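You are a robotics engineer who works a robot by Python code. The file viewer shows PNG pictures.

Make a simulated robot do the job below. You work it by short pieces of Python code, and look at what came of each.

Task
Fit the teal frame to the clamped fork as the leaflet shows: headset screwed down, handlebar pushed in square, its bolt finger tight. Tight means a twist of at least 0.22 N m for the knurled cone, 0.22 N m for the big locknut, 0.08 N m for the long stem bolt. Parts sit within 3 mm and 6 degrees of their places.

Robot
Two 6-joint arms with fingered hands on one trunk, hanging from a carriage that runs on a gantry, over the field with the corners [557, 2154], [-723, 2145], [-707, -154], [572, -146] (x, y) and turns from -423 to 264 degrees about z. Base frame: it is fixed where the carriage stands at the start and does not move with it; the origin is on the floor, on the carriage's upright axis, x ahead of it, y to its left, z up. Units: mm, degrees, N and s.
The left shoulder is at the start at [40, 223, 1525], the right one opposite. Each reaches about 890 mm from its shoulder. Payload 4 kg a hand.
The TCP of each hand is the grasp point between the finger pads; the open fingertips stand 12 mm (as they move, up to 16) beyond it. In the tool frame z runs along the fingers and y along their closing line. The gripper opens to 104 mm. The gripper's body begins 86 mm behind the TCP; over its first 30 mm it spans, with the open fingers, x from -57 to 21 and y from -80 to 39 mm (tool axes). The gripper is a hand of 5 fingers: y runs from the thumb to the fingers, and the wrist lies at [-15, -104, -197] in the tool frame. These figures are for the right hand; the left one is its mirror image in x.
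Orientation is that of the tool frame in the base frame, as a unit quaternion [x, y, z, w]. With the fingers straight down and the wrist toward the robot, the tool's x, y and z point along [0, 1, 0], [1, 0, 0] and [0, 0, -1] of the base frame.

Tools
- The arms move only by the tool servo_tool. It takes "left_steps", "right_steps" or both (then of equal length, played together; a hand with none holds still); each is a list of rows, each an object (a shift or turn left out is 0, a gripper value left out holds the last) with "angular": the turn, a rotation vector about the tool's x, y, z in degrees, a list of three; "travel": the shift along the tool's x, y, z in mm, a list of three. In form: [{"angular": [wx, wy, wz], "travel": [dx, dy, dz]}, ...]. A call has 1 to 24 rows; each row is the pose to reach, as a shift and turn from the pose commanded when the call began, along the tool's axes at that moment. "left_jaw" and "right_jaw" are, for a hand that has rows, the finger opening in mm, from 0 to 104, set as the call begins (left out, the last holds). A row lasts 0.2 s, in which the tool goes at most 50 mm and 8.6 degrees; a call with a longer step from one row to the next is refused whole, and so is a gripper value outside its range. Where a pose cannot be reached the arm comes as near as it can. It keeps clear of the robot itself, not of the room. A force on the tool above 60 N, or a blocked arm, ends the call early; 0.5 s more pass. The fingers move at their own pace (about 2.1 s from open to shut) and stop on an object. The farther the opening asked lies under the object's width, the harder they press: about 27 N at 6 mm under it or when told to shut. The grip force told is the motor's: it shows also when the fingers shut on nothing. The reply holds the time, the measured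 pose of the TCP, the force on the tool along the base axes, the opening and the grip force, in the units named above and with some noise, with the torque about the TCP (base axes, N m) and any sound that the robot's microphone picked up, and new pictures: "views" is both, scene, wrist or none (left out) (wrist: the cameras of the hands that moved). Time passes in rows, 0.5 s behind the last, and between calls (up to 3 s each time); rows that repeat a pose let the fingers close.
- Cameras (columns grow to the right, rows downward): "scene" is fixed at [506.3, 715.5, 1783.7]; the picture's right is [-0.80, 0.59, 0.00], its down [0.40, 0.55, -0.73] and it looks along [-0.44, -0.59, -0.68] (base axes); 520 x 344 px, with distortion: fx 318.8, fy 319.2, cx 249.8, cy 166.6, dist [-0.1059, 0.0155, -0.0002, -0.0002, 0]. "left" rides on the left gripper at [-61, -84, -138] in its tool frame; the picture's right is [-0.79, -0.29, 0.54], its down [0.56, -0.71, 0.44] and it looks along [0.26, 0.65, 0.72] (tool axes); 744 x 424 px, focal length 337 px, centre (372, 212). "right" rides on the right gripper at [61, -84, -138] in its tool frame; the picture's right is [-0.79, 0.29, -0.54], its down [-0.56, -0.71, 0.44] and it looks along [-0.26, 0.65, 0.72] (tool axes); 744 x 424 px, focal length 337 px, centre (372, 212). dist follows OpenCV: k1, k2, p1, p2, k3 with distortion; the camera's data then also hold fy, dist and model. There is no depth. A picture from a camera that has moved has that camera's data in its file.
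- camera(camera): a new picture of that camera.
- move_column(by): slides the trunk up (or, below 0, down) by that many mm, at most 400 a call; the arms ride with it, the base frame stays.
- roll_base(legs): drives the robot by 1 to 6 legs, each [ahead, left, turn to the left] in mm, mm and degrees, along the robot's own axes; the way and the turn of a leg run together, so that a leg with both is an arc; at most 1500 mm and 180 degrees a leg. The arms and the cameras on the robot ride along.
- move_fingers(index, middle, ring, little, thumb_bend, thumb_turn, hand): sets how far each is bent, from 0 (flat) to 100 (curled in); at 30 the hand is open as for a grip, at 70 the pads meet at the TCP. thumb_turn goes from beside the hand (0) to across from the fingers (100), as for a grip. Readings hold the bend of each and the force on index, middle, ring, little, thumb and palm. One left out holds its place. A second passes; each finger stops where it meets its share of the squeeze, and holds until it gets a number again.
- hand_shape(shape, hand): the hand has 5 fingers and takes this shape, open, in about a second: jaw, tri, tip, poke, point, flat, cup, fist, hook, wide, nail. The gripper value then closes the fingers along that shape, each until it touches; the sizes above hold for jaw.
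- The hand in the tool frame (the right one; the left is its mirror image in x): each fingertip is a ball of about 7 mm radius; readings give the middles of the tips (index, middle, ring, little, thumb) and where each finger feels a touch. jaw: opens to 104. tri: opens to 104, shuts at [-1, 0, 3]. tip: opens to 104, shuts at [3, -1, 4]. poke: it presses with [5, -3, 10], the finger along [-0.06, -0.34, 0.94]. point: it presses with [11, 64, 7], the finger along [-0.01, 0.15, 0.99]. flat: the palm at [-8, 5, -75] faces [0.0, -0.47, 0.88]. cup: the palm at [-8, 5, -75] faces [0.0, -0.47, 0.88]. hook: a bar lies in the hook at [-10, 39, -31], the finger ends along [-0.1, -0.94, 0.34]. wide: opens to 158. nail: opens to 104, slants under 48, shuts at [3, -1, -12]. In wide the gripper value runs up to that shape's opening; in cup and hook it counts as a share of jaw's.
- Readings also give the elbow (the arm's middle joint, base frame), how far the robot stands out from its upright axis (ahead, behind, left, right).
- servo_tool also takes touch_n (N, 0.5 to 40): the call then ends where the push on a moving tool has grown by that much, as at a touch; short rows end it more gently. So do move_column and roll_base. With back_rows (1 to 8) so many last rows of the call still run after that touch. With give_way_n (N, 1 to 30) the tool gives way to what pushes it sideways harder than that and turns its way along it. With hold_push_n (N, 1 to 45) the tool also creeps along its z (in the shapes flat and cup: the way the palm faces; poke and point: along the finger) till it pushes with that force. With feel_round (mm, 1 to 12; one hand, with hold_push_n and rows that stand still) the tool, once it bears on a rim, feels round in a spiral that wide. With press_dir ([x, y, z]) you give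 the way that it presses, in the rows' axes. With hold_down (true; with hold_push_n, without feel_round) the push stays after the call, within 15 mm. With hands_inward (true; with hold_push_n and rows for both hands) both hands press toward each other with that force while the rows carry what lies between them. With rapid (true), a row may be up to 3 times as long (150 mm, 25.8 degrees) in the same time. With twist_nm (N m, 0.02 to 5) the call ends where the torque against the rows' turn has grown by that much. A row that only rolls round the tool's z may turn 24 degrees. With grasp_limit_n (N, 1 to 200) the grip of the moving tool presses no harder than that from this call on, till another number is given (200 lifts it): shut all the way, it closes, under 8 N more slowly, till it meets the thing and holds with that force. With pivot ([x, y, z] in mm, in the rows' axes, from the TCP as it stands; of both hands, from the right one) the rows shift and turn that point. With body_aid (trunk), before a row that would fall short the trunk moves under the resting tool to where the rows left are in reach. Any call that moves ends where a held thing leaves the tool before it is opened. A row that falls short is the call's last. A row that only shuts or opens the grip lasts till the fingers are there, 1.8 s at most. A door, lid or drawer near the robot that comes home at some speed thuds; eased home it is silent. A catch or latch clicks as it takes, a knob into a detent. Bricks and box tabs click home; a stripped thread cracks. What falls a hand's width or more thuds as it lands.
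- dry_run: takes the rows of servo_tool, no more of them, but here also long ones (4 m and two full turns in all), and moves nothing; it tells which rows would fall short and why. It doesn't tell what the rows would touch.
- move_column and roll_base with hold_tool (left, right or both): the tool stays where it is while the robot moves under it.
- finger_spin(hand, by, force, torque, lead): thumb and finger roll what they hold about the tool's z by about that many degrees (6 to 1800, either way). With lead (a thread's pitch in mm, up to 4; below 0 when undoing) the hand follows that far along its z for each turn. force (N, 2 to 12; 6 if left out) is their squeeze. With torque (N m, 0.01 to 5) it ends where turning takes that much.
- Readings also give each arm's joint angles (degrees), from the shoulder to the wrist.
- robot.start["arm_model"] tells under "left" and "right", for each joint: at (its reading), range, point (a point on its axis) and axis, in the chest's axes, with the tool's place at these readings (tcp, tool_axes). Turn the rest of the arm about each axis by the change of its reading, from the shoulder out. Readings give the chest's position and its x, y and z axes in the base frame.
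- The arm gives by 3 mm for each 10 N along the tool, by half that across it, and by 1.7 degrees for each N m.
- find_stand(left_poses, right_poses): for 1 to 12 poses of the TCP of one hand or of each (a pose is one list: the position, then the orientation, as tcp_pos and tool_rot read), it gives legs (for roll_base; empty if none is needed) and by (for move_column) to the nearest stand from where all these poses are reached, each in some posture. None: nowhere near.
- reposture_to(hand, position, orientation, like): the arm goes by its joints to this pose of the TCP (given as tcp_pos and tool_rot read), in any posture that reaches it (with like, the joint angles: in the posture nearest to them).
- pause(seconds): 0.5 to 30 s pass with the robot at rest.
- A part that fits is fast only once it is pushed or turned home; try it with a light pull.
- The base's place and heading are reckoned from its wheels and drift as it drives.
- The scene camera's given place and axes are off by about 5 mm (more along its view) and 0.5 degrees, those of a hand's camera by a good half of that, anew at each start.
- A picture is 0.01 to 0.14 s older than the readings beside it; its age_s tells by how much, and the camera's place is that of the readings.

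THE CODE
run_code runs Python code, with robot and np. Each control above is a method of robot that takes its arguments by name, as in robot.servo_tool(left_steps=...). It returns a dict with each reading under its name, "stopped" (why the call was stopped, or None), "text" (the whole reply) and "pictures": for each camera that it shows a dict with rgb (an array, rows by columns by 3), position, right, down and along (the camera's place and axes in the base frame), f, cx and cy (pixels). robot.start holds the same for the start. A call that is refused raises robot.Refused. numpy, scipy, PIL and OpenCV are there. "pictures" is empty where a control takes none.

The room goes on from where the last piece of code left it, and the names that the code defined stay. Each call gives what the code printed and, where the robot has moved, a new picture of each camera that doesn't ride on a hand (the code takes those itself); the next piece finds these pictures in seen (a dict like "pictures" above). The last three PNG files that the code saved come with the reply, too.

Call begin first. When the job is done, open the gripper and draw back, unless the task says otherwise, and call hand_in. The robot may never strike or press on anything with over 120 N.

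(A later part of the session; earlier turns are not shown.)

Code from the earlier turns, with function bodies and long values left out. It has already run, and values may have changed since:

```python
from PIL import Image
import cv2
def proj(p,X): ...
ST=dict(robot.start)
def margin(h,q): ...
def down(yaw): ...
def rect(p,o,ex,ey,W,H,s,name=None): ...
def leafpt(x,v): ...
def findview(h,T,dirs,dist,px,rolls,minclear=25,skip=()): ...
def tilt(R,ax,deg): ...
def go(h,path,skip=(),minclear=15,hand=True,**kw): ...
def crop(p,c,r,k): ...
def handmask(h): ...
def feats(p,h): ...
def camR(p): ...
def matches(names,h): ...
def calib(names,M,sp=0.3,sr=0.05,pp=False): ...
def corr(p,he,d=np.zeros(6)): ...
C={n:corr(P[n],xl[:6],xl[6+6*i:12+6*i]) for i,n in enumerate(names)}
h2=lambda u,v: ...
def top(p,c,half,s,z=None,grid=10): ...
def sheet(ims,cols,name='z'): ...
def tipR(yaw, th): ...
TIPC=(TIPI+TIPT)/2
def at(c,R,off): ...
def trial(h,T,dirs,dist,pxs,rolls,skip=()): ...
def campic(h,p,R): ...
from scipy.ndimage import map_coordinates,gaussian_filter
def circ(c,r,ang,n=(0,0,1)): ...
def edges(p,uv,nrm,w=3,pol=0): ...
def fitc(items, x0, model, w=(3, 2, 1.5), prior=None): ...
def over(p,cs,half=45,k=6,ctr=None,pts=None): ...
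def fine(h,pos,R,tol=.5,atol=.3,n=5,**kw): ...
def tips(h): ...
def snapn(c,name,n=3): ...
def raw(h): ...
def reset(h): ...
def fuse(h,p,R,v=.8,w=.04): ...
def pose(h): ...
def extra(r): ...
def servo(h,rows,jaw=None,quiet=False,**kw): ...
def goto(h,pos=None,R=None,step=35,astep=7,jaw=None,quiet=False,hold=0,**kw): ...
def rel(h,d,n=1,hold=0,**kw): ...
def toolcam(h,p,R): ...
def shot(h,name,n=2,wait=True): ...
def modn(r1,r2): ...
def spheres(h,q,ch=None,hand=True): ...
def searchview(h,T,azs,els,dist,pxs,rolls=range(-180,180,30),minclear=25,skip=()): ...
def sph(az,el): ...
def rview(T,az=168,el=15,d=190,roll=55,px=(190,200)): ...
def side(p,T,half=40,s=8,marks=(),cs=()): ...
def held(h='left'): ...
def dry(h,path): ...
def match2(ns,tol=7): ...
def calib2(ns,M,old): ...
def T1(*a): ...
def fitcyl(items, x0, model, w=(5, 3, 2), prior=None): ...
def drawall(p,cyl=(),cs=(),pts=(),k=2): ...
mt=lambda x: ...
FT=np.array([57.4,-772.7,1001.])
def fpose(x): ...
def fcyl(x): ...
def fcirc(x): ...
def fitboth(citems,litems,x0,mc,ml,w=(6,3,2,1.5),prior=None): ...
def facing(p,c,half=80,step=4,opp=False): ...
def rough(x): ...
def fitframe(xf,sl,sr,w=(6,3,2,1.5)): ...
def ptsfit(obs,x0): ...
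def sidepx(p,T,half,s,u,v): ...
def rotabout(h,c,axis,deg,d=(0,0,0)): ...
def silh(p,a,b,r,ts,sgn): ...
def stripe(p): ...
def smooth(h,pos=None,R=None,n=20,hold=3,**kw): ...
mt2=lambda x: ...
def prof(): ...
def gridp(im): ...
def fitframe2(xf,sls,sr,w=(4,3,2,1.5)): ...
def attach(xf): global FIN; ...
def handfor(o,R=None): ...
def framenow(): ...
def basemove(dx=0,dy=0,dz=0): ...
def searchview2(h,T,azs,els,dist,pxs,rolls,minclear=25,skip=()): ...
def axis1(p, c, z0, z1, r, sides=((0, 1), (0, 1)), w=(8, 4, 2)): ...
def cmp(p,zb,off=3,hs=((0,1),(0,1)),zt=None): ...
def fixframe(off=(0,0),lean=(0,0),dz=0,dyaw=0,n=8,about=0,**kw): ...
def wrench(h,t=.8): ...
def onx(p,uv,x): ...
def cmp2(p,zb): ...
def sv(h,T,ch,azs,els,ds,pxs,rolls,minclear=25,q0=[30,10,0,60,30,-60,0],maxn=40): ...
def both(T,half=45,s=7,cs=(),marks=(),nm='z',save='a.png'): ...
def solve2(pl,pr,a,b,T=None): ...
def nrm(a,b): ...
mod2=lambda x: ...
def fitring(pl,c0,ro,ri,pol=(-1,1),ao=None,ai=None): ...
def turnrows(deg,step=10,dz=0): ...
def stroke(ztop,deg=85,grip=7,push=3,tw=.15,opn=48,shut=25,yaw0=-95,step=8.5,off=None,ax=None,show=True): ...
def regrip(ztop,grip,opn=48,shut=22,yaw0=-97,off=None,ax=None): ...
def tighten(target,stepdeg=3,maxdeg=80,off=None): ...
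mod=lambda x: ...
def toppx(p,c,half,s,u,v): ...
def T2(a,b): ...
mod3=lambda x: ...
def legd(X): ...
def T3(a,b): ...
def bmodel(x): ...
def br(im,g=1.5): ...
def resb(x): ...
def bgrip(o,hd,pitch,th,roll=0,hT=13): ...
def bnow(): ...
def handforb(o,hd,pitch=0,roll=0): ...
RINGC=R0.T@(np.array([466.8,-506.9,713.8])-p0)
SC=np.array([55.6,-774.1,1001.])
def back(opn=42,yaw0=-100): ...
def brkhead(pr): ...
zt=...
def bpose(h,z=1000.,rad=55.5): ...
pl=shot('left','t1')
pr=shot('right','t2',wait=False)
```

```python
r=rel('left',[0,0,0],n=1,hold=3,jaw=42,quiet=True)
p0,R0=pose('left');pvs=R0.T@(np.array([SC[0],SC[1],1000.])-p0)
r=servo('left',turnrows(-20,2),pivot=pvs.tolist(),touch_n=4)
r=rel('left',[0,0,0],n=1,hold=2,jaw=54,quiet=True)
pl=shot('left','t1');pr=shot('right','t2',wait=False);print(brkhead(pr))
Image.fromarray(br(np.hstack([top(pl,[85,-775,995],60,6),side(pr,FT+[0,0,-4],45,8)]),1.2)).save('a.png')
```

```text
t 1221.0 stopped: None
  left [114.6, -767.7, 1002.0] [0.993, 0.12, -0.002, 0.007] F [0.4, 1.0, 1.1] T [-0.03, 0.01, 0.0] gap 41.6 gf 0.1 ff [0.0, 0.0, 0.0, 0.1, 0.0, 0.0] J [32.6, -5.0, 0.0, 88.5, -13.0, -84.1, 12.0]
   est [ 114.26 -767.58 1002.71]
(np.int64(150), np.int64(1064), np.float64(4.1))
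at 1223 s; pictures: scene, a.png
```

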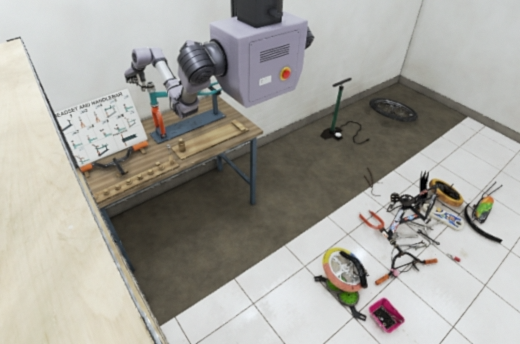

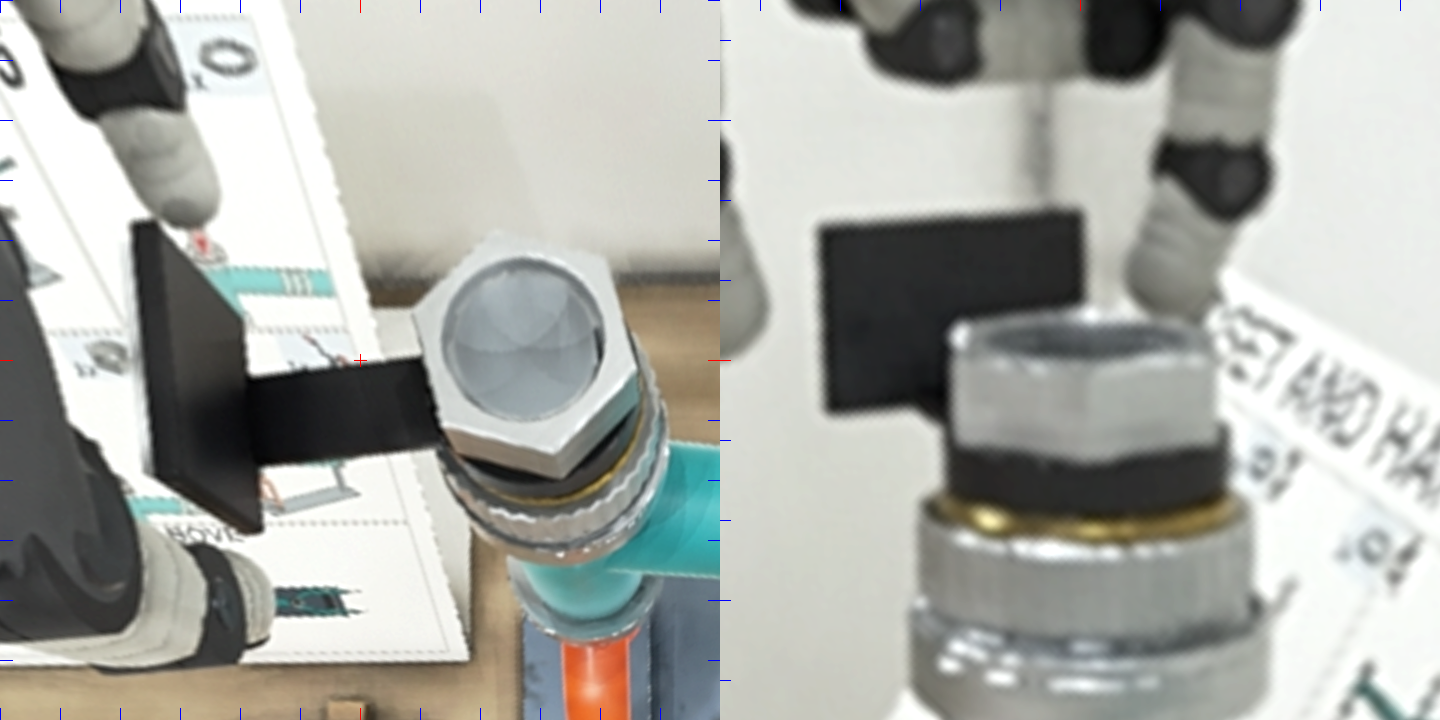

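```python
r=rel('left',[0,0,32],n=3,hold=1,jaw=44,quiet=True)
r=goto('left',*at(SC+[0,0,33],down(-99),RINGC),step=20,quiet=True)
r=goto('left',*at([SC[0],SC[1],1002.4],down(-99),RINGC),step=8,touch_n=2.5,quiet=True)
zt=1002.4
for i in range(5):
    r=stroke(zt,deg=61,grip=8,push=1.5,opn=42,shut=20,yaw0=-99,step=6.1,tw=.1);zt-=.17
    st=r['stopped'];back();pr=shot('right','t',wait=False);print(brkhead(pr))
    if st: break
pl,pr=both(FT+[0,0,-4],half=32,s=11,nm='n10')
```

```text
gap 27.3 F [-1.7  1.7  0.1] -> turned 61 z [  55.8 -775.  1001.9] F [0.5, 2.5, 1.9] T [0.02, -0.03, 0.02] ff [6.8, 0.0, 0.0, 0.0, 8.0, 0.1] 
(np.int64(150), np.int64(1076), np.float64(2.8))
gap 29.3 F [-0.7  0.6  0.4] -> turned 61 z [  55.9 -773.2 1001. ] F [1.1, 4.8, 1.8] T [0.06, -0.01, 0.03] ff [6.7, 0.1, 0.0, 0.1, 8.2, 0.0] 
(np.int64(151), np.int64(1084), np.float64(1.9))
gap 29.5 F [-0.1  2.1 -0.8] -> turned 61 z [  55.2 -773.4 1000.9] F [1.9, 5.1, 3.0] T [0.07, 0.03, 0.07] ff [6.0, 0.1, 0.0, 0.1, 8.3, 0.0] 
(np.int64(146), np.int64(1090), np.float64(1.3))
gap 29.7 F [ 0.2  1.1 -0.9] -> turned 61 z [  56.2 -772.7 1000.8] F [0.9, 2.9, 1.0] T [0.01, -0.04, 0.02] ff [6.9, 0.0, 0.0, 0.0, 8.4, 0.1] 
(np.int64(143), np.int64(1098), np.float64(0.4))
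gap 26.8 F [-0.2  0.3  1.1] -> turned 61 z [  55.1 -774.  1001.3] F [-0.3, 1.1, 0.1] T [0.03, -0.03, 0.06] ff [7.2, 0.1, 0.0, 0.1, 8.0, 0.0] 
(np.int64(142), np.int64(1105), np.float64(-0.3))
at 1269 s; pictures: scene, a.png
```

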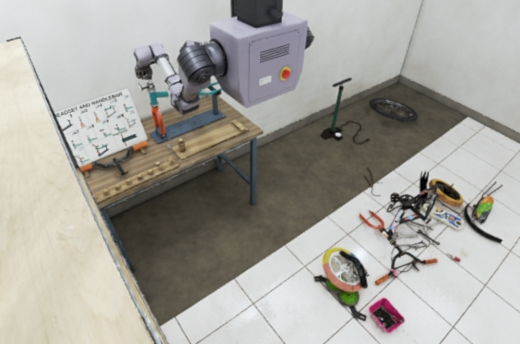

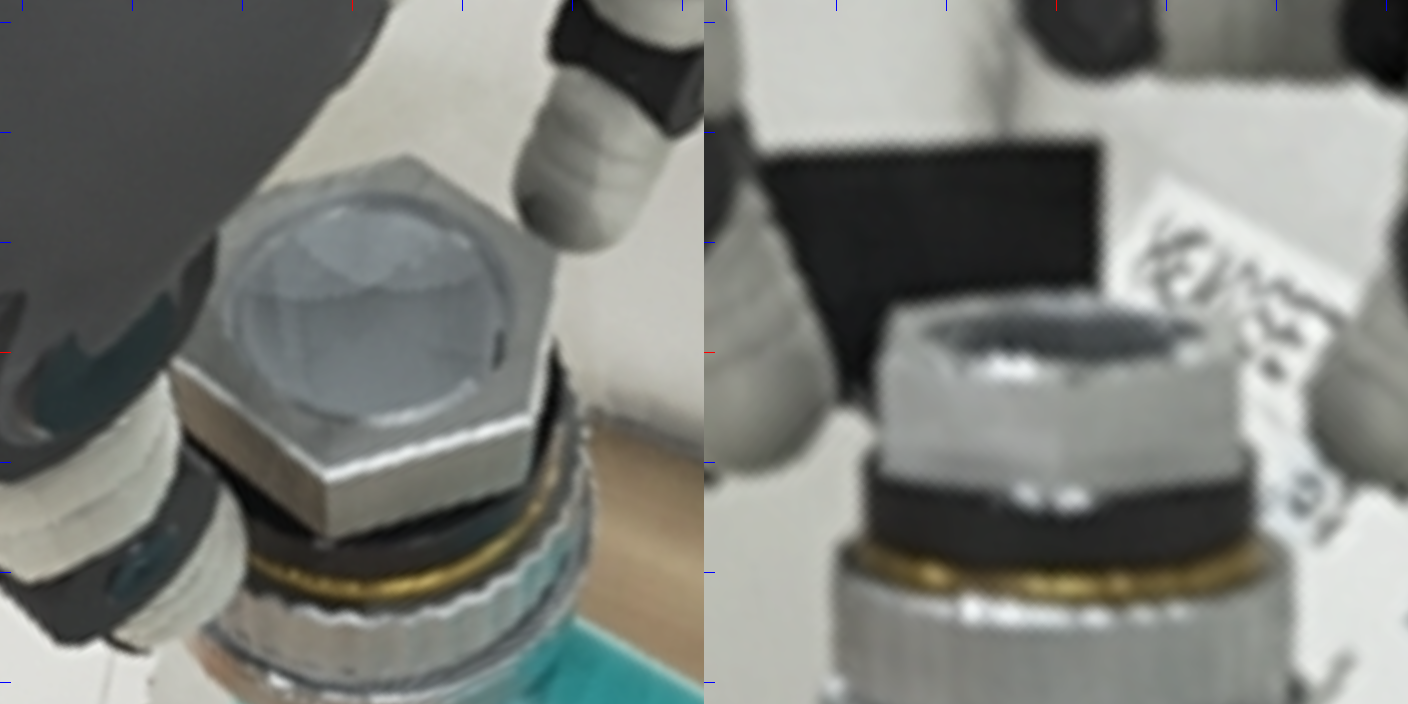

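```python
for i in range(5):
    r=stroke(zt,deg=60.5,grip=8,push=1.5,opn=42,shut=20,yaw0=-99,step=6.05,tw=.1);zt-=.17
    st=r['stopped'] or r['left_wrist_torque'][2]>.11;back();pr=shot('right','t',wait=False);print(brkhead(pr))
    if st: break
pl,pr=both(FT+[0,0,-4],half=32,s=11,nm='n11')
```

```text
gap 27.1 F [-0.2 -0.9 -0.6] -> turned 61 z [  55.7 -774.6 1000.1] F [0.1, 2.3, 1.8] T [-0.03, 0.02, 0.03] ff [7.2, 0.0, 0.0, 0.0, 8.0, 0.1] 
(np.int64(60), np.int64(984), np.float64(12.7))
gap 26.5 F [-0.8 -0.4  0. ] -> turned 61 z [  56.2 -773.3  999.5] F [-0.4, 2.0, 2.6] T [0.04, 0.03, 0.09] ff [7.8, 0.0, 0.1, 0.0, 8.3, 0.0] 
(np.int64(60), np.int64(984), np.float64(12.7))
gap 27.3 F [-0.8  0.5 -0.2] -> turned 60 z [  56.8 -774.4 1003. ] F [3.0, 0.4, 0.7] T [0.01, -0.06, 0.1] ff [6.6, 0.0, 0.0, 0.1, 8.7, 0.0] 
(np.int64(60), np.int64(984), np.float64(12.7))
t 1298.0 stopped: stopped in row 5 (left hand): the torque grew by the amount asked; the commanded pose is now the measured one
  left [56.9, -775.3, 1000.7] [0.964, -0.265, 0.002, -0.004] F [-0.2, 1.0, 1.3] T [0.02, -0.03, 0.01] gap 24.4 gf 7.5 ff [5.4, 0.0, 0.1, 0.1, 6.9, 0.0] J [37.5, -2.1, 0.0, 85.1, 15.5, -90.0, -25.6]
   est [  56.9 -775.3 1000.7]
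   >> ['stopped in row 5 (left hand): the torque grew by the amount asked; the commanded pose is now the measured one']
gap 25.5 F [ 0.1 -0.2  5.8] -> turned 22 z [  53.9 -772.8 1002.1] F [-0.2, 1.0, 1.3] T [0.02, -0.03, 0.01] ff [5.4, 0.0, 0.1, 0.1, 6.9, 0.0] STOP
(np.int64(60), np.int64(984), np.float64(12.7))
at 1301 s; pictures: scene, a.png
```

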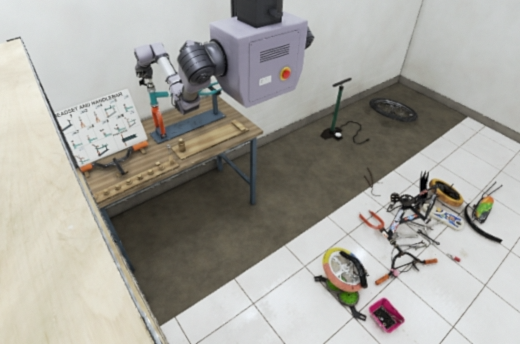

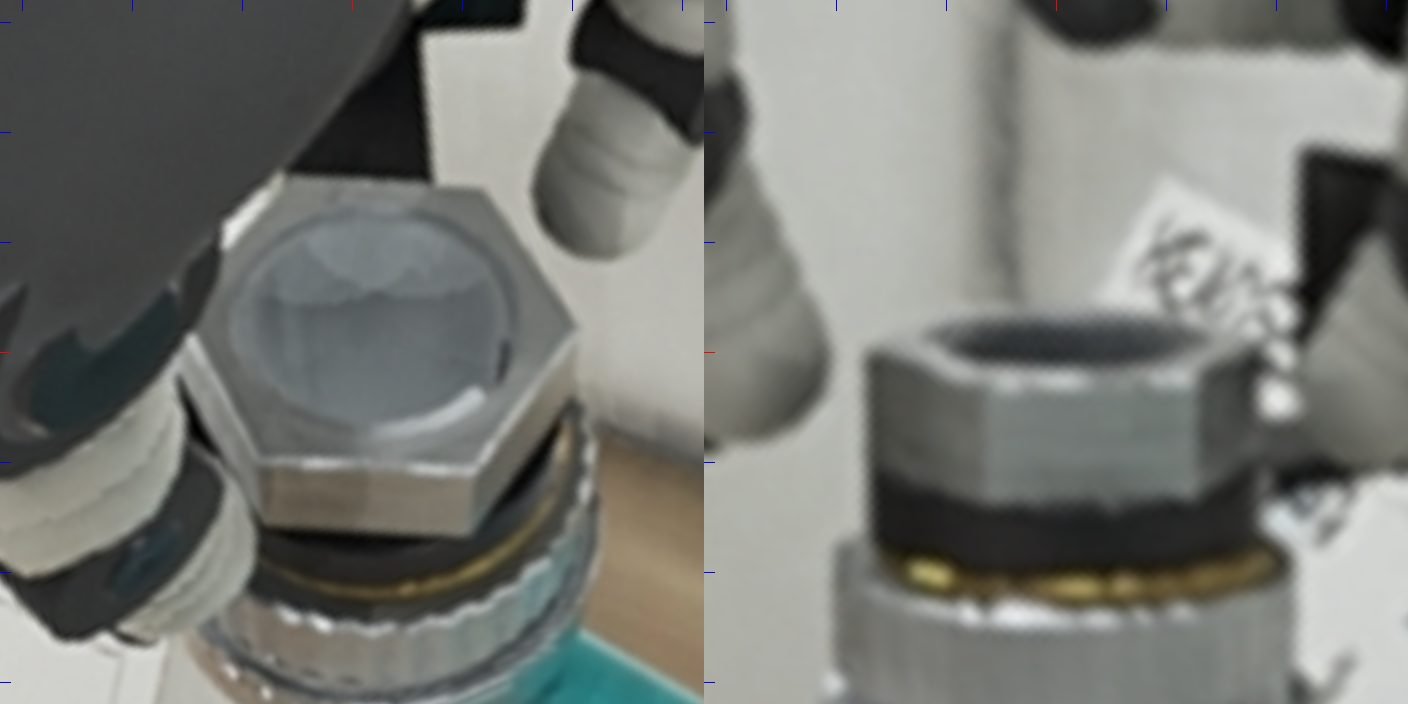

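```python
print(ST['left_finger forces'],ST['left_ft_force'])
r=rel('left',[0,0,35],n=4,hold=1,touch_n=3)
r=goto('left',*at(SC+[35,10,45],down(-95),RINGC),step=20,quiet=True)
pl=shot('left','t1');pr=shot('right','t2',wait=False)
Image.fromarray(br(np.hstack([top(pl,[70,-790,987],60,6),side(pr,FT+[0,0,-4],60,6)]),1.2)).save('a.png')
```

```text
[0.1, 0.0, 0.0, 0.1, 0.1, 0.1] [0.2, 1.2, 0.2]
t 1302.7 stopped: None
  left [56.9, -774.6, 1034.7] [0.996, -0.09, 0.005, -0.001] F [-0.1, -0.4, 0.3] T [0.08, -0.02, -0.02] gap 40.7 gf 0.0 ff [0.0, 0.0, 0.0, 0.0, 0.1, 0.1] J [37.4, -7.6, 0.0, 89.3, -1.8, -90.3, -8.5]
   est [  57.09 -774.76 1036.31]
at 1304 s; pictures: scene, a.png
```

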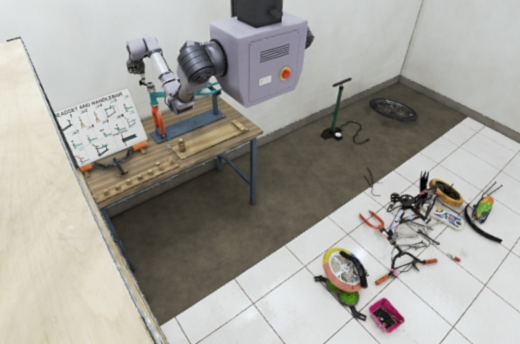

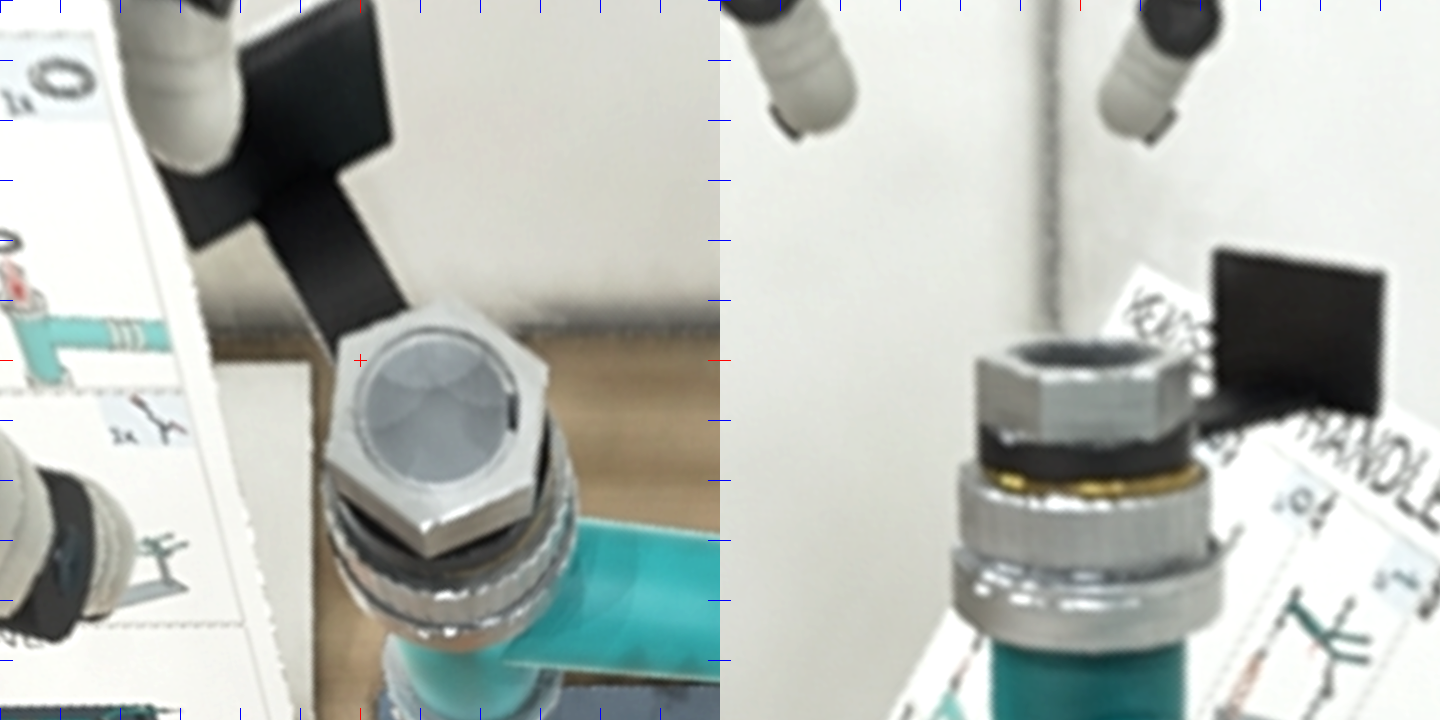

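```python
r=go('left',[bpose(-61,1035)],skip=('fork','brk'),jaw=54,step=20)
r=goto('left',*bpose(-61,1000),step=6,touch_n=2,hold=1)
pl=shot('left','t1');ia=top(pl,[70,-795,990],60,6)
r=rel('left',[0,0,0],n=1,hold=3,jaw=43,quiet=True)
p0,R0=pose('left');pvs=R0.T@(np.array([SC[0],SC[1],1000.])-p0)
r=servo('left',turnrows(-20,2),pivot=pvs.tolist(),touch_n=5)
pl=shot('left','t1');pr=shot('right','t2',wait=False)
Image.fromarray(br(np.hstack([ia,top(pl,[70,-795,990],60,6)]),1.2)).save('a.png')
```

```text
check left err 0.0 margin 23 dq 13 clear (67, 'frame', 'f0') q [ 55.   5.   0.  61.  34. -92. -48.]
t 1305.9 stopped: None
  left [84.8, -826.3, 1038.5] [0.894, -0.447, -0.006, 0.006] F [0.1, -0.3, -0.7] T [-0.05, 0.01, 0.03] gap 51.2 gf 0.0 ff [0.1, 0.0, 0.0, 0.0, 0.0, 0.0] J [54.8, 5.5, 0.0, 60.7, 34.4, -92.0, -48.4]
t 1307.7 stopped: None
  left [85.4, -825.7, 1003.3] [0.895, -0.446, -0.007, 0.006] F [-0.3, -0.1, 1.1] T [-0.02, -0.03, -0.03] gap 51.2 gf 0.0 ff [0.0, 0.0, 0.0, 0.0, 0.0, 0.1] J [53.1, 5.3, 0.0, 57.3, 34.3, -87.6, -51.0]
   est [  84.75 -826.09 1003.56]
t 1312.0 stopped: None
  left [100.5, -814.2, 1003.7] [0.959, -0.283, -0.005, 0.005] F [2.5, -2.5, 0.7] T [-0.07, -0.04, 0.16] gap 43.2 gf 0.1 ff [0.1, 0.0, 0.1, 0.1, 0.0, 0.0] J [44.4, 4.6, 0.0, 72.7, 24.3, -85.1, -30.1]
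   est [ 100.51 -812.84 1003.02]
at 1313 s; pictures: scene, a.png
```

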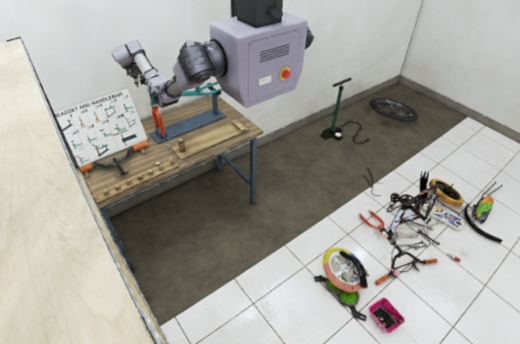

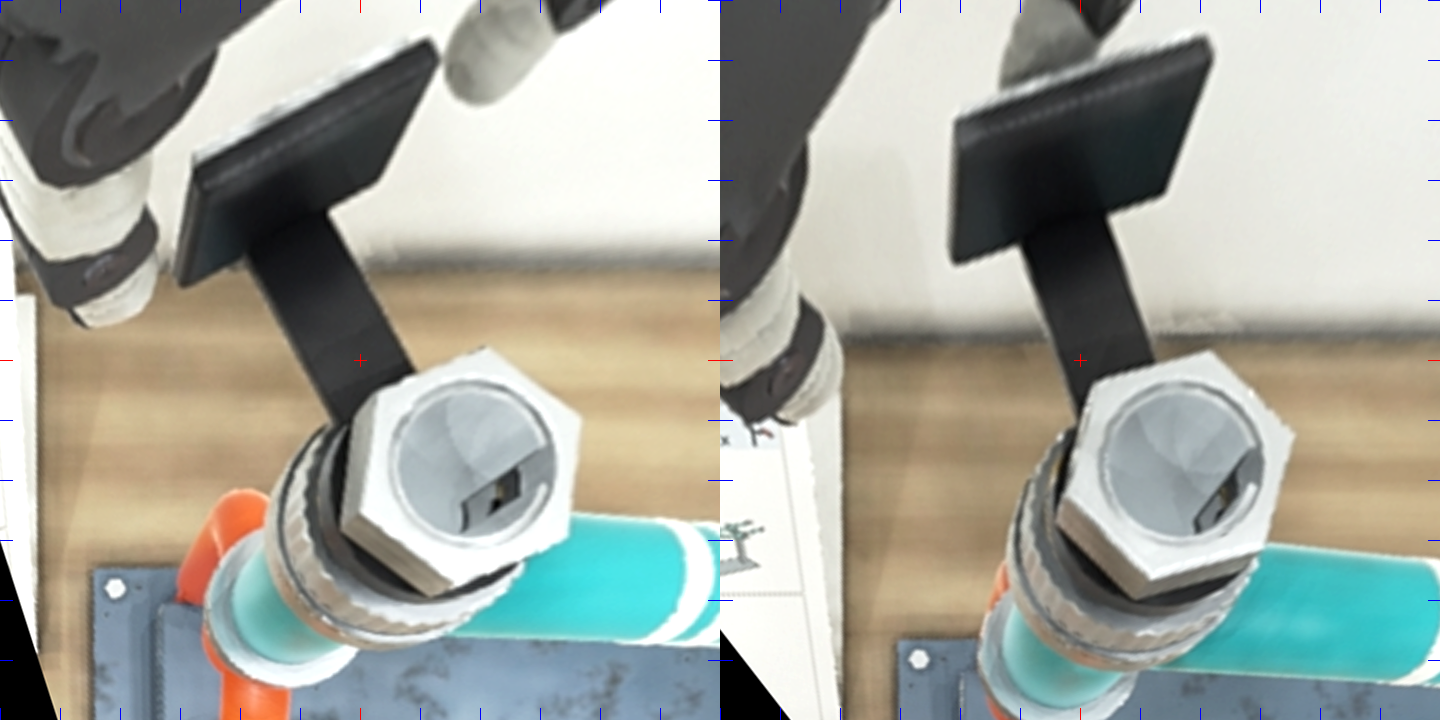

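```python
r=rel('left',[3,-6,0],n=3,hold=1,jaw=50)
r=rel('left',[0,0,35],n=5,hold=1,touch_n=3)
r=goto('left',*at(SC+[35,10,45],down(-95),RINGC),step=20,quiet=True)
pl=shot('left','t1');pr=shot('right','t2',wait=False)
Image.fromarray(br(np.hstack([top(pl,[70,-790,1001],60,6),side(pr,FT+[0,-15,-4],45,8)]),1.2)).save('a.png')
```

```text
t 1313.6 stopped: None
  left [102.8, -819.4, 1003.8] [0.959, -0.284, -0.005, 0.005] F [-0.7, -0.2, 0.1] T [0.04, -0.03, 0.0] gap 48.5 gf 0.0 ff [0.0, 0.0, 0.1, 0.0, 0.0, 0.0] J [45.7, 4.8, 0.0, 70.4, 24.6, -84.3, -31.0]
   est [ 103.51 -819.42 1003.44]
t 1315.4 stopped: None
  left [103.9, -819.9, 1036.4] [0.959, -0.283, -0.004, 0.005] F [0.5, -0.4, -0.3] T [-0.02, 0.0, 0.01] gap 48.5 gf 0.1 ff [0.0, 0.0, 0.0, 0.0, 0.0, 0.1] J [47.8, 5.0, 0.0, 72.7, 24.6, -88.5, -29.3]
   est [ 103.62 -819.56 1037.85]
at 1317 s; pictures: scene, a.png
```

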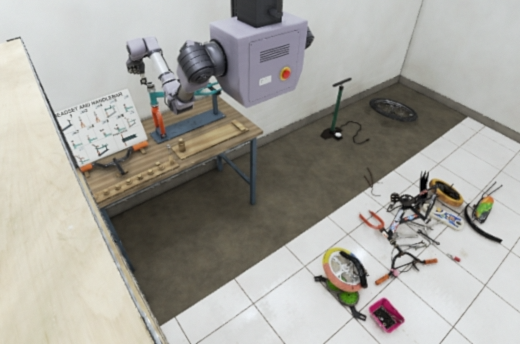

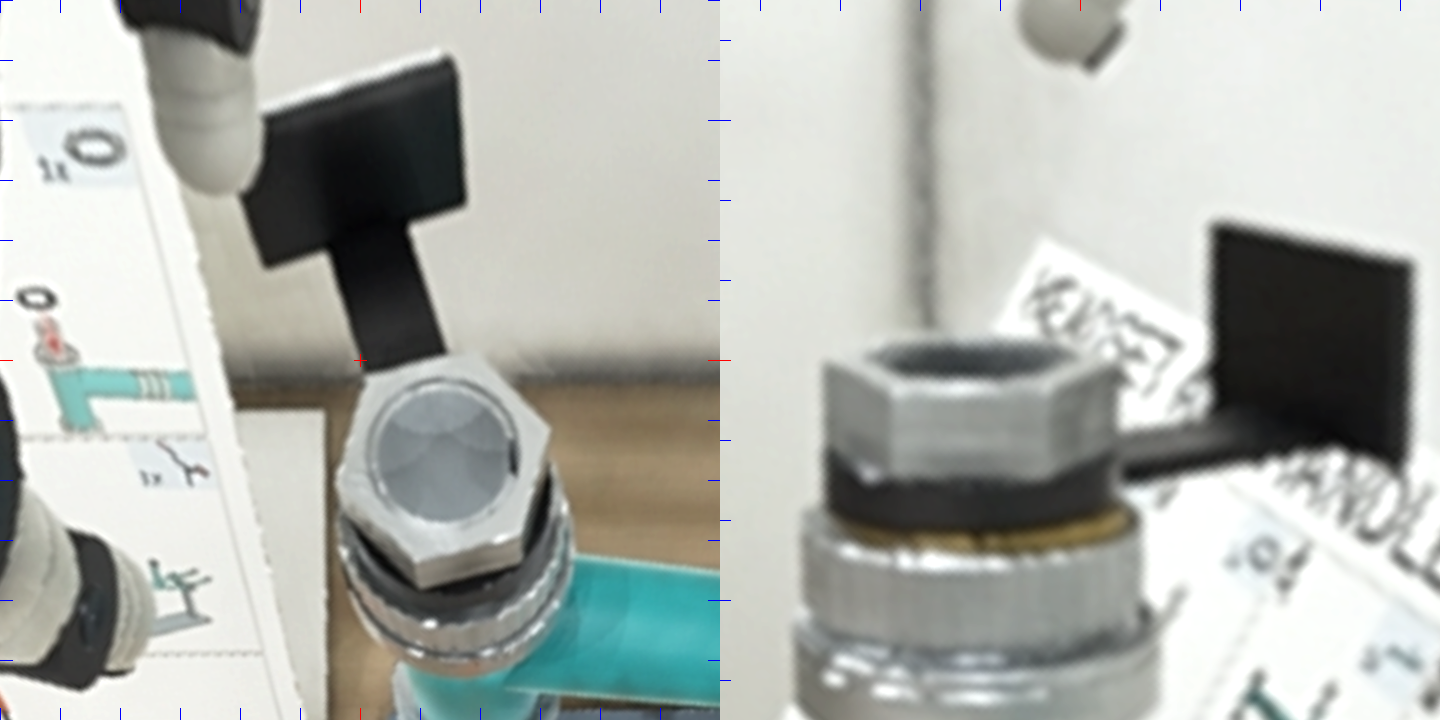

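```python
def apose(h,z=986.,rad=37.):
    return at([SC[0]+rad*np.cos(np.radians(h)),SC[1]+rad*np.sin(np.radians(h)),z],tipR(h-90,-8),TIPC+[0.6,0,0])
r=go('left',[apose(-71,1035)],skip=('fork','brk'),jaw=32,step=20)
r=goto('left',*apose(-71,1000),step=6,touch_n=2,hold=1)
pl=shot('left','t1');ia=top(pl,[70,-795,987],55,6.5)
r=goto('left',*apose(-71,986),step=3,touch_n=2,hold=1)
pl=shot('left','t1');pr=shot('right','t2',wait=False)
Image.fromarray(br(np.hstack([top(pl,[70,-795,987],55,6.5),side(pr,FT+[0,-15,-4],55,6.5)]),1.2)).save('a.png')
```

```text
check left err 0.0 margin 21 dq 12 clear (67, 'frame', 'f0') q [ 50.   4.   0.  71.  35. -94. -57.]
t 1319.4 stopped: None
  left [65.3, -812.7, 1038.7] [0.851, -0.52, 0.048, 0.052] F [0.1, 0.8, -0.5] T [0.02, -0.04, 0.0] gap 32.4 gf 0.1 ff [0.0, 0.1, 0.0, 0.0, 0.1, 0.1] J [49.5, 3.9, 0.0, 71.1, 34.8, -94.2, -57.1]
t 1321.2 stopped: None
  left [68.7, -812.3, 1004.8] [0.852, -0.52, 0.048, 0.052] F [0.3, 1.0, -0.5] T [-0.02, -0.02, -0.01] gap 32.4 gf 0.1 ff [0.0, 0.0, 0.0, 0.0, 0.0, 0.0] J [47.3, 3.9, 0.0, 68.6, 34.7, -90.3, -59.6]
   est [  68.52 -812.08 1004.38]
t 1323.1 stopped: None
  left [68.9, -811.9, 990.7] [0.849, -0.524, 0.046, 0.052] F [-0.1, 0.8, -0.9] T [-0.02, -0.05, 0.02] gap 32.4 gf 0.3 ff [0.1, 0.1, 0.0, 0.0, 0.0, 0.0] J [46.6, 4.0, 0.0, 67.5, 35.0, -89.0, -61.0]
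   est [  68.54 -811.94  990.29]
at 1324 s; pictures: scene, a.png
```

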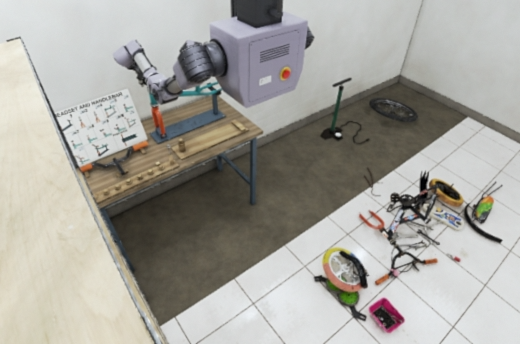

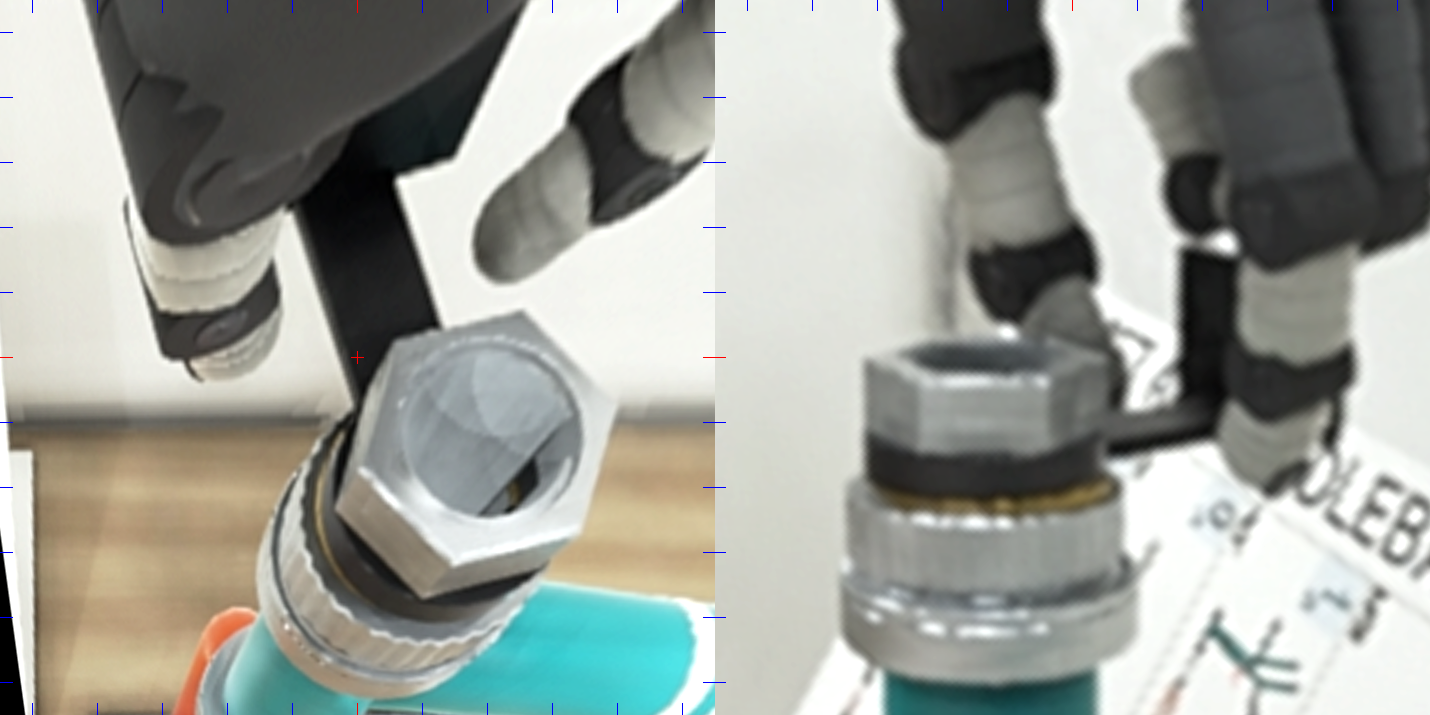

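```python
r=rel('left',[0,0,0],n=1,hold=6,jaw=6,grasp_limit_n=6)
print(ST['left_touch'])
def swing(deg,step=5,lim=.6):
    log=[]
    for k in range(int(round(abs(deg)/step))):
        p0,R0=pose('left');pvs=R0.T@(np.array([SC[0],SC[1],p0[2]])-p0)
        r=servo('left',turnrows(-np.sign(deg)*step,step/3),pivot=pvs.tolist(),quiet=True)
        F,T=wrench('left',.5);p0,R0=pose('left');tz=T[2]+np.cross((p0-SC)/1000,F)[2];log.append(round(float(tz),2))
        if abs(tz)>lim or r['stopped']: break
    print('torque on hand about the steerer',log,'F',F,ST['left_finger forces'])
swing(25)
pl=shot('left','t1');pr=shot('right','t2',wait=False)
Image.fromarray(br(np.hstack([top(pl,[70,-790,1001],55,6.5),side(pr,FT+[0,-15,-4],55,6.5)]),1.2)).save('a.png')
```

```text
t 1326.1 stopped: None
  left [68.4, -811.9, 995.6] [0.849, -0.523, 0.046, 0.054] F [-0.6, 2.4, 6.8] T [0.1, -0.01, 0.03] gap 8.8 gf 5.5 ff [0.0, 0.1, 0.1, 0.0, 0.1, 0.0] J [46.8, 3.9, 0.0, 67.7, 35.1, -89.3, -60.7]
   est [  68.37 -811.7   990.27]
[[-6.9, 14.1, 4.2], None, None, None, [1.4, -16.4, 1.7]]
t 1331.9 stopped: stopped in row 3 (left hand): the held thing left the tool; the commanded pose is now the measured one
  left [77.4, -806.8, 996.9] [0.92, -0.385, 0.037, 0.063] F [-0.2, -0.1, 0.2] T [-0.02, 0.02, -0.03] gap 6.1 gf 0.1 ff [0.9, 0.1, 0.0, 0.1, 0.1, 0.0] J [40.0, 3.3, 0.0, 78.8, 27.9, -83.8, -43.3]
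   est [  77.4 -806.8  996.9]
   >> ['stopped in row 3 (left hand): the held thing left the tool; the commanded pose is now the measured one']
torque on hand about the steerer [-0.05, -0.13, -0.16, -0.02] F [ 0.19 -0.16  0.79] [0.9, 0.0, 0.1, 0.1, 0.0, 0.0]
at 1333 s; pictures: scene, a.png
```

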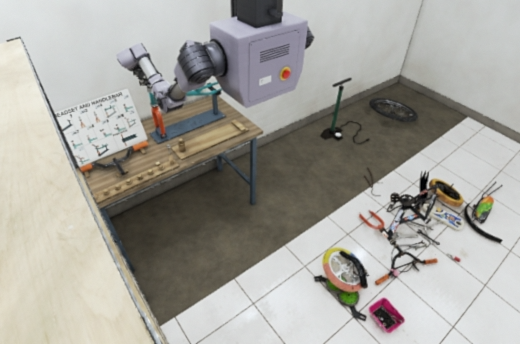

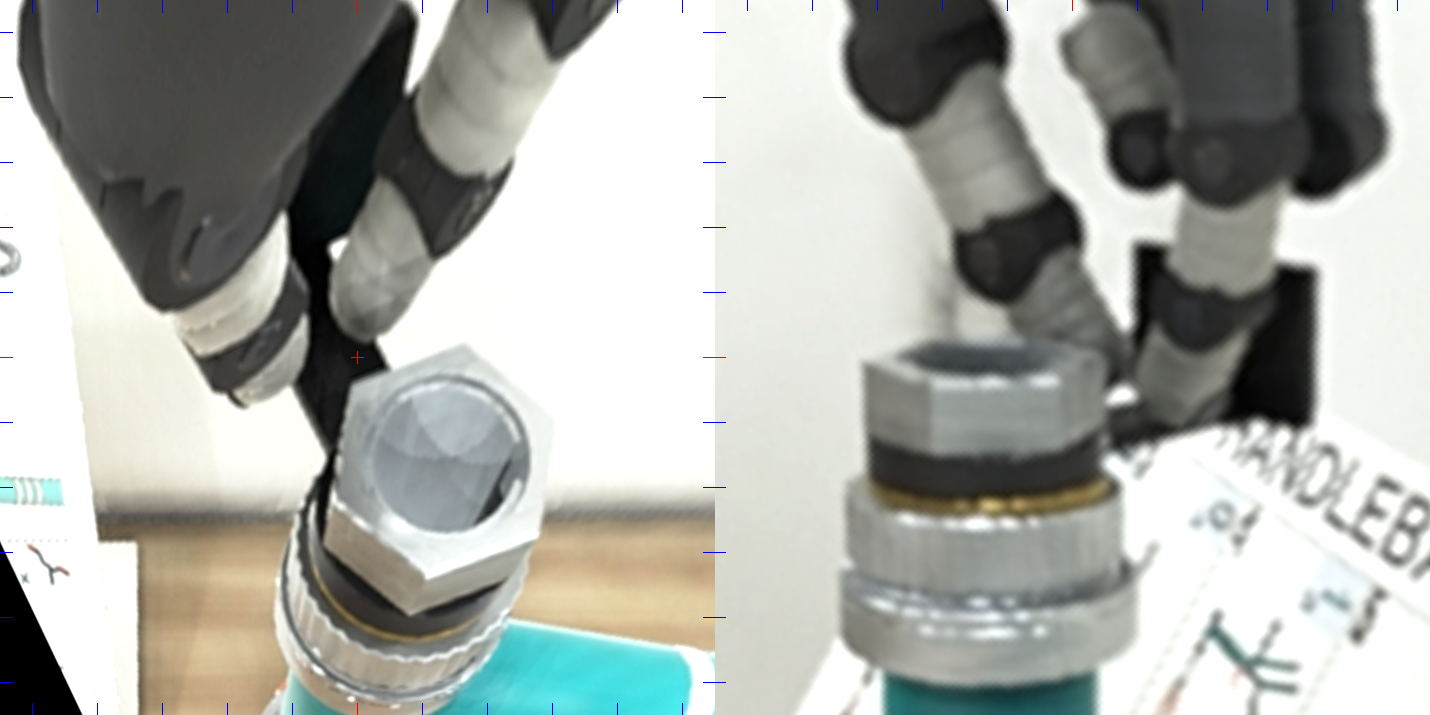

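```python
r=rel('left',[0,0,6],n=2,hold=1,jaw=30,quiet=True)
r=rel('left',[0,0,34],n=4,hold=1,jaw=42,quiet=True)
VTOP=at(SC+[35,10,45],down(-95),RINGC)
def looktop(nm='t1',save=True):
    r=goto('left',*VTOP,step=25,quiet=True)
    pl=shot('left',nm);pr=shot('right',nm+'r',wait=False)
    im=top(pl,[SC[0],SC[1],1001],65,5.5)
    for a in range(0,360,10):
        u=np.array([-np.cos(np.radians(a)),np.sin(np.radians(a))]);c0=np.array([65*5.5]*2)
        cv2.line(im,tuple((c0+u*19.5*5.5).astype(int)),tuple((c0+u*(23 if a%30==0 else 21)*5.5).astype(int)),(255,0,0),1)
    if save: Image.fromarray(br(np.hstack([im,side(pr,FT+[0,0,-4],65,5.5)]),1.15)).save('a.png')
    return pl,pr
def hexang(pl,z=1001.):
    # corner heading of the nut (mod 60) and its centre, from the top face's outline
    best=None
    def mod(x):
        P=[];N=[]
        for k in range(6):
            a=np.radians(x[2]+30+60*k);n=np.array([np.cos(a),np.sin(a),0]);t=np.array([-n[1],n[0],0])
            for s in np.linspace(-7,7,8): P.append(np.array([x[0],x[1],z])+16*n+s*t);N.append(n)
        return np.array(P),np.array(N)
    g=gaussian_filter(pl['rgb'].astype(float).mean(2),.6)
    def sm(X): u=proj(pl,X);return map_coordinates(g,[u[:,1],u[:,0]],order=1)
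    def sc(x): P,N=mod(x);return np.minimum(np.abs(sm(P-.6*N)-sm(P+.6*N)),40).sum()
    cand=[(sc([SC[0]+dx,SC[1]+dy,a]),SC[0]+dx,SC[1]+dy,a) for dx in np.arange(-2.4,2.5,.6) for dy in np.arange(-2.4,2.5,.6) for a in range(0,60,3)]
    from scipy.optimize import minimize
    s=minimize(lambda x:-sc(x),max(cand)[1:],method='Nelder-Mead',options={'initial_simplex':np.array(max(cand)[1:])+np.vstack([np.zeros(3),np.diag([.4,.4,2])])});return s.x
pl,pr=looktop();print(hexang(pl))
```

```text
[  56.04 -774.05   22.11]
at 1337 s; pictures: scene, a.png
```

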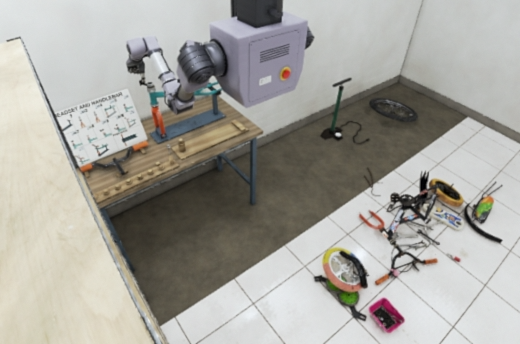

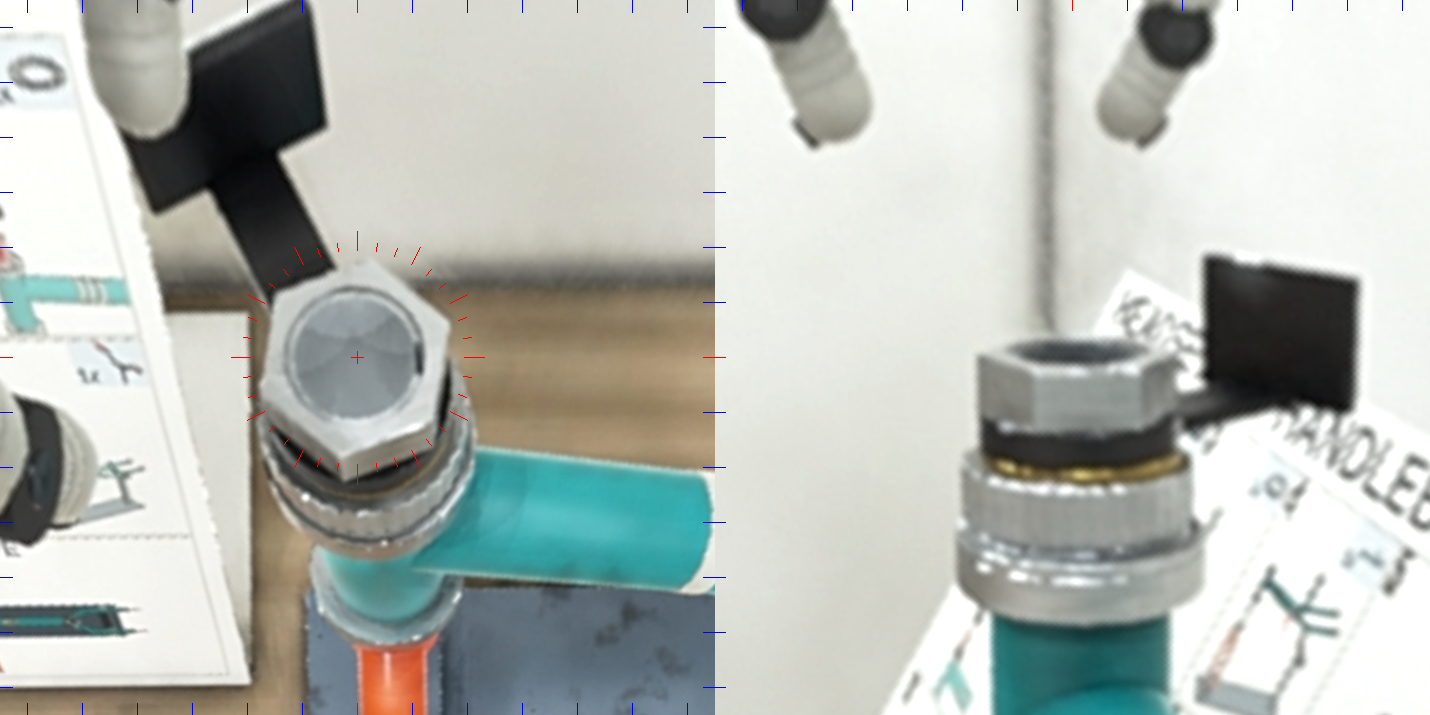

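```python
def armang(pl,z=986.):
    g=gaussian_filter(pl['rgb'].astype(float).max(2),.6);A=np.arange(-130,75,.5);out=[]
    for rr in (34,38,42):
        u=proj(pl,np.c_[SC[0]+rr*np.cos(np.radians(A)),SC[1]+rr*np.sin(np.radians(A)),np.full(len(A),z)]);v=map_coordinates(g,[u[:,1],u[:,0]],order=1)
        w=int(round(2*np.degrees(np.arcsin(7.7/rr))/.5));k=np.r_[np.ones(6)*.5*w/6,-np.ones(w),np.ones(6)*.5*w/6]
        s=np.convolve(np.minimum(v,140),k,'same');s[:40]=-1e9;s[-40:]=-1e9;out.append(A[np.argmax(s)])
    return out
def nutturn(deg,corner,grip=10,zt=1002.5,step=10,lim=.45,ymax=-95,ymin=-182):
    # deg>0 tightens (clockwise)
    ys=[corner-30+8+60*k for k in range(-6,3)]
    ys=[y for y in ys if ymin<=y<=ymax and ymin<=y-deg<=ymax]
    y0=max(ys) if deg>0 else min(ys)
    r=goto('left',*at([SC[0],SC[1],zt+32],down(y0),RINGC),step=25,astep=8,jaw=40,quiet=True)
    r=goto('left',*at([SC[0],SC[1],zt],down(y0),RINGC),step=6,touch_n=3,hold=1,quiet=True)
    if r['stopped']: return
    r=rel('left',[0,0,0],n=1,hold=3,jaw=18,grasp_limit_n=grip,quiet=True);print('yaw',round(y0),'gap',r['left_finger_gap'],'F',r['left_ft_force'],'touch',r.get('left_touch'))
    pv=RINGC+[0,0,5.];log=[];n=int(np.ceil(abs(deg)/step));tot=0
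    for k in range(n):
        r=servo('left',turnrows(deg/n,abs(deg/n)/2),pivot=pv.tolist(),quiet=True);tot+=deg/n
        T1=np.array(r['left_wrist_torque']);F,T=wrench('left',.5);p0,R0=pose('left')
        tz=(T[2]+T1[2])/2+np.cross(-R0@RINGC/1000,F)[2];log.append(round(float(tz),2))
        if abs(tz)>lim or r['stopped']: break
    print('turned',round(tot),log,'F',F,ST['left_finger forces'])
    r=rel('left',[0,0,0],n=1,hold=2,jaw=40,quiet=True)
    r=rel('left',[0,0,32],n=4,hold=0,quiet=True)
def state(nm='t1'):
    global HX,BA
    pl,pr=looktop(nm);HX=hexang(pl);BA=armang(pl);print('hex',HX,'arm',BA)
print(armang(pl))
nutturn(-60,22.1);state()
```

```text
[np.float64(-61.5), np.float64(-61.5), np.float64(-61.5)]
yaw -180 gap 29.2 F [2.3, 0.2, 0.6] touch [[-5.3, 13.8, 3.4], None, None, None, [0.0, -17.1, 3.1]]
turned -60 [-0.1, -0.14, -0.13, -0.08, -0.09, -0.08] F [ 1.13 -2.67 -0.4 ] [9.6, 0.0, 0.0, 0.0, 8.4, 0.0]
hex [  56.19 -774.44    9.83] arm [np.float64(-60.5), np.float64(-61.0), np.float64(-60.5)]
at 1355 s; pictures: scene, a.png
```

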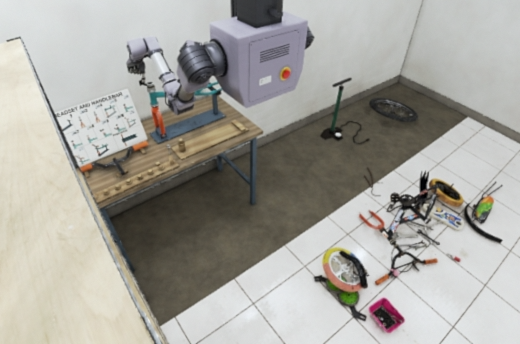

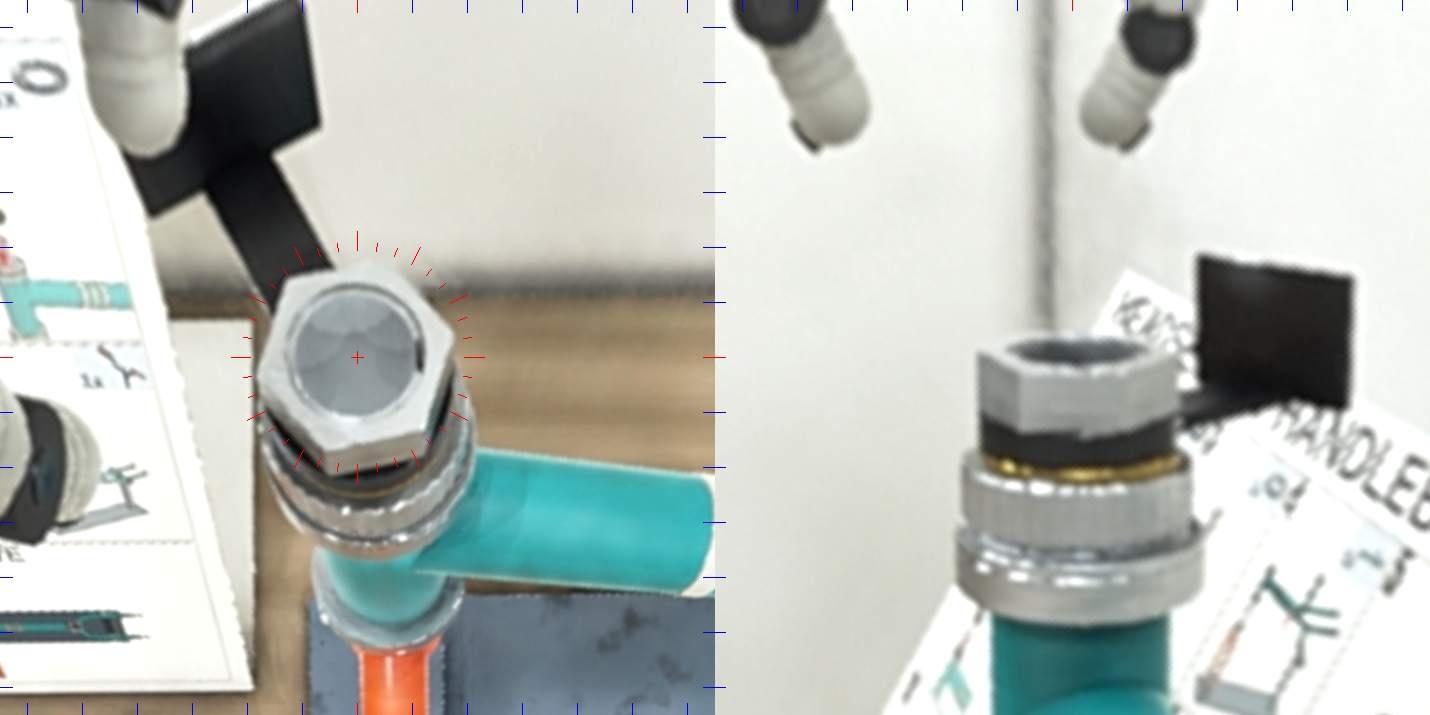

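```python
nutturn(-60,HX[2],step=15);state()
```

```text
Traceback (most recent call last):
  File "code226", line 1, in <module>
    nutturn(-60,HX[2],step=15);state()
    ~~~~~~~^^^^^^^^^^^^^^^^^^^
  File "code225", line 12, in nutturn
    y0=max(ys) if deg>0 else min(ys)
                             ~~~^^^^
ValueError: min() iterable argument is empty
at 1355 s; pictures: none, as the robot has not moved
```

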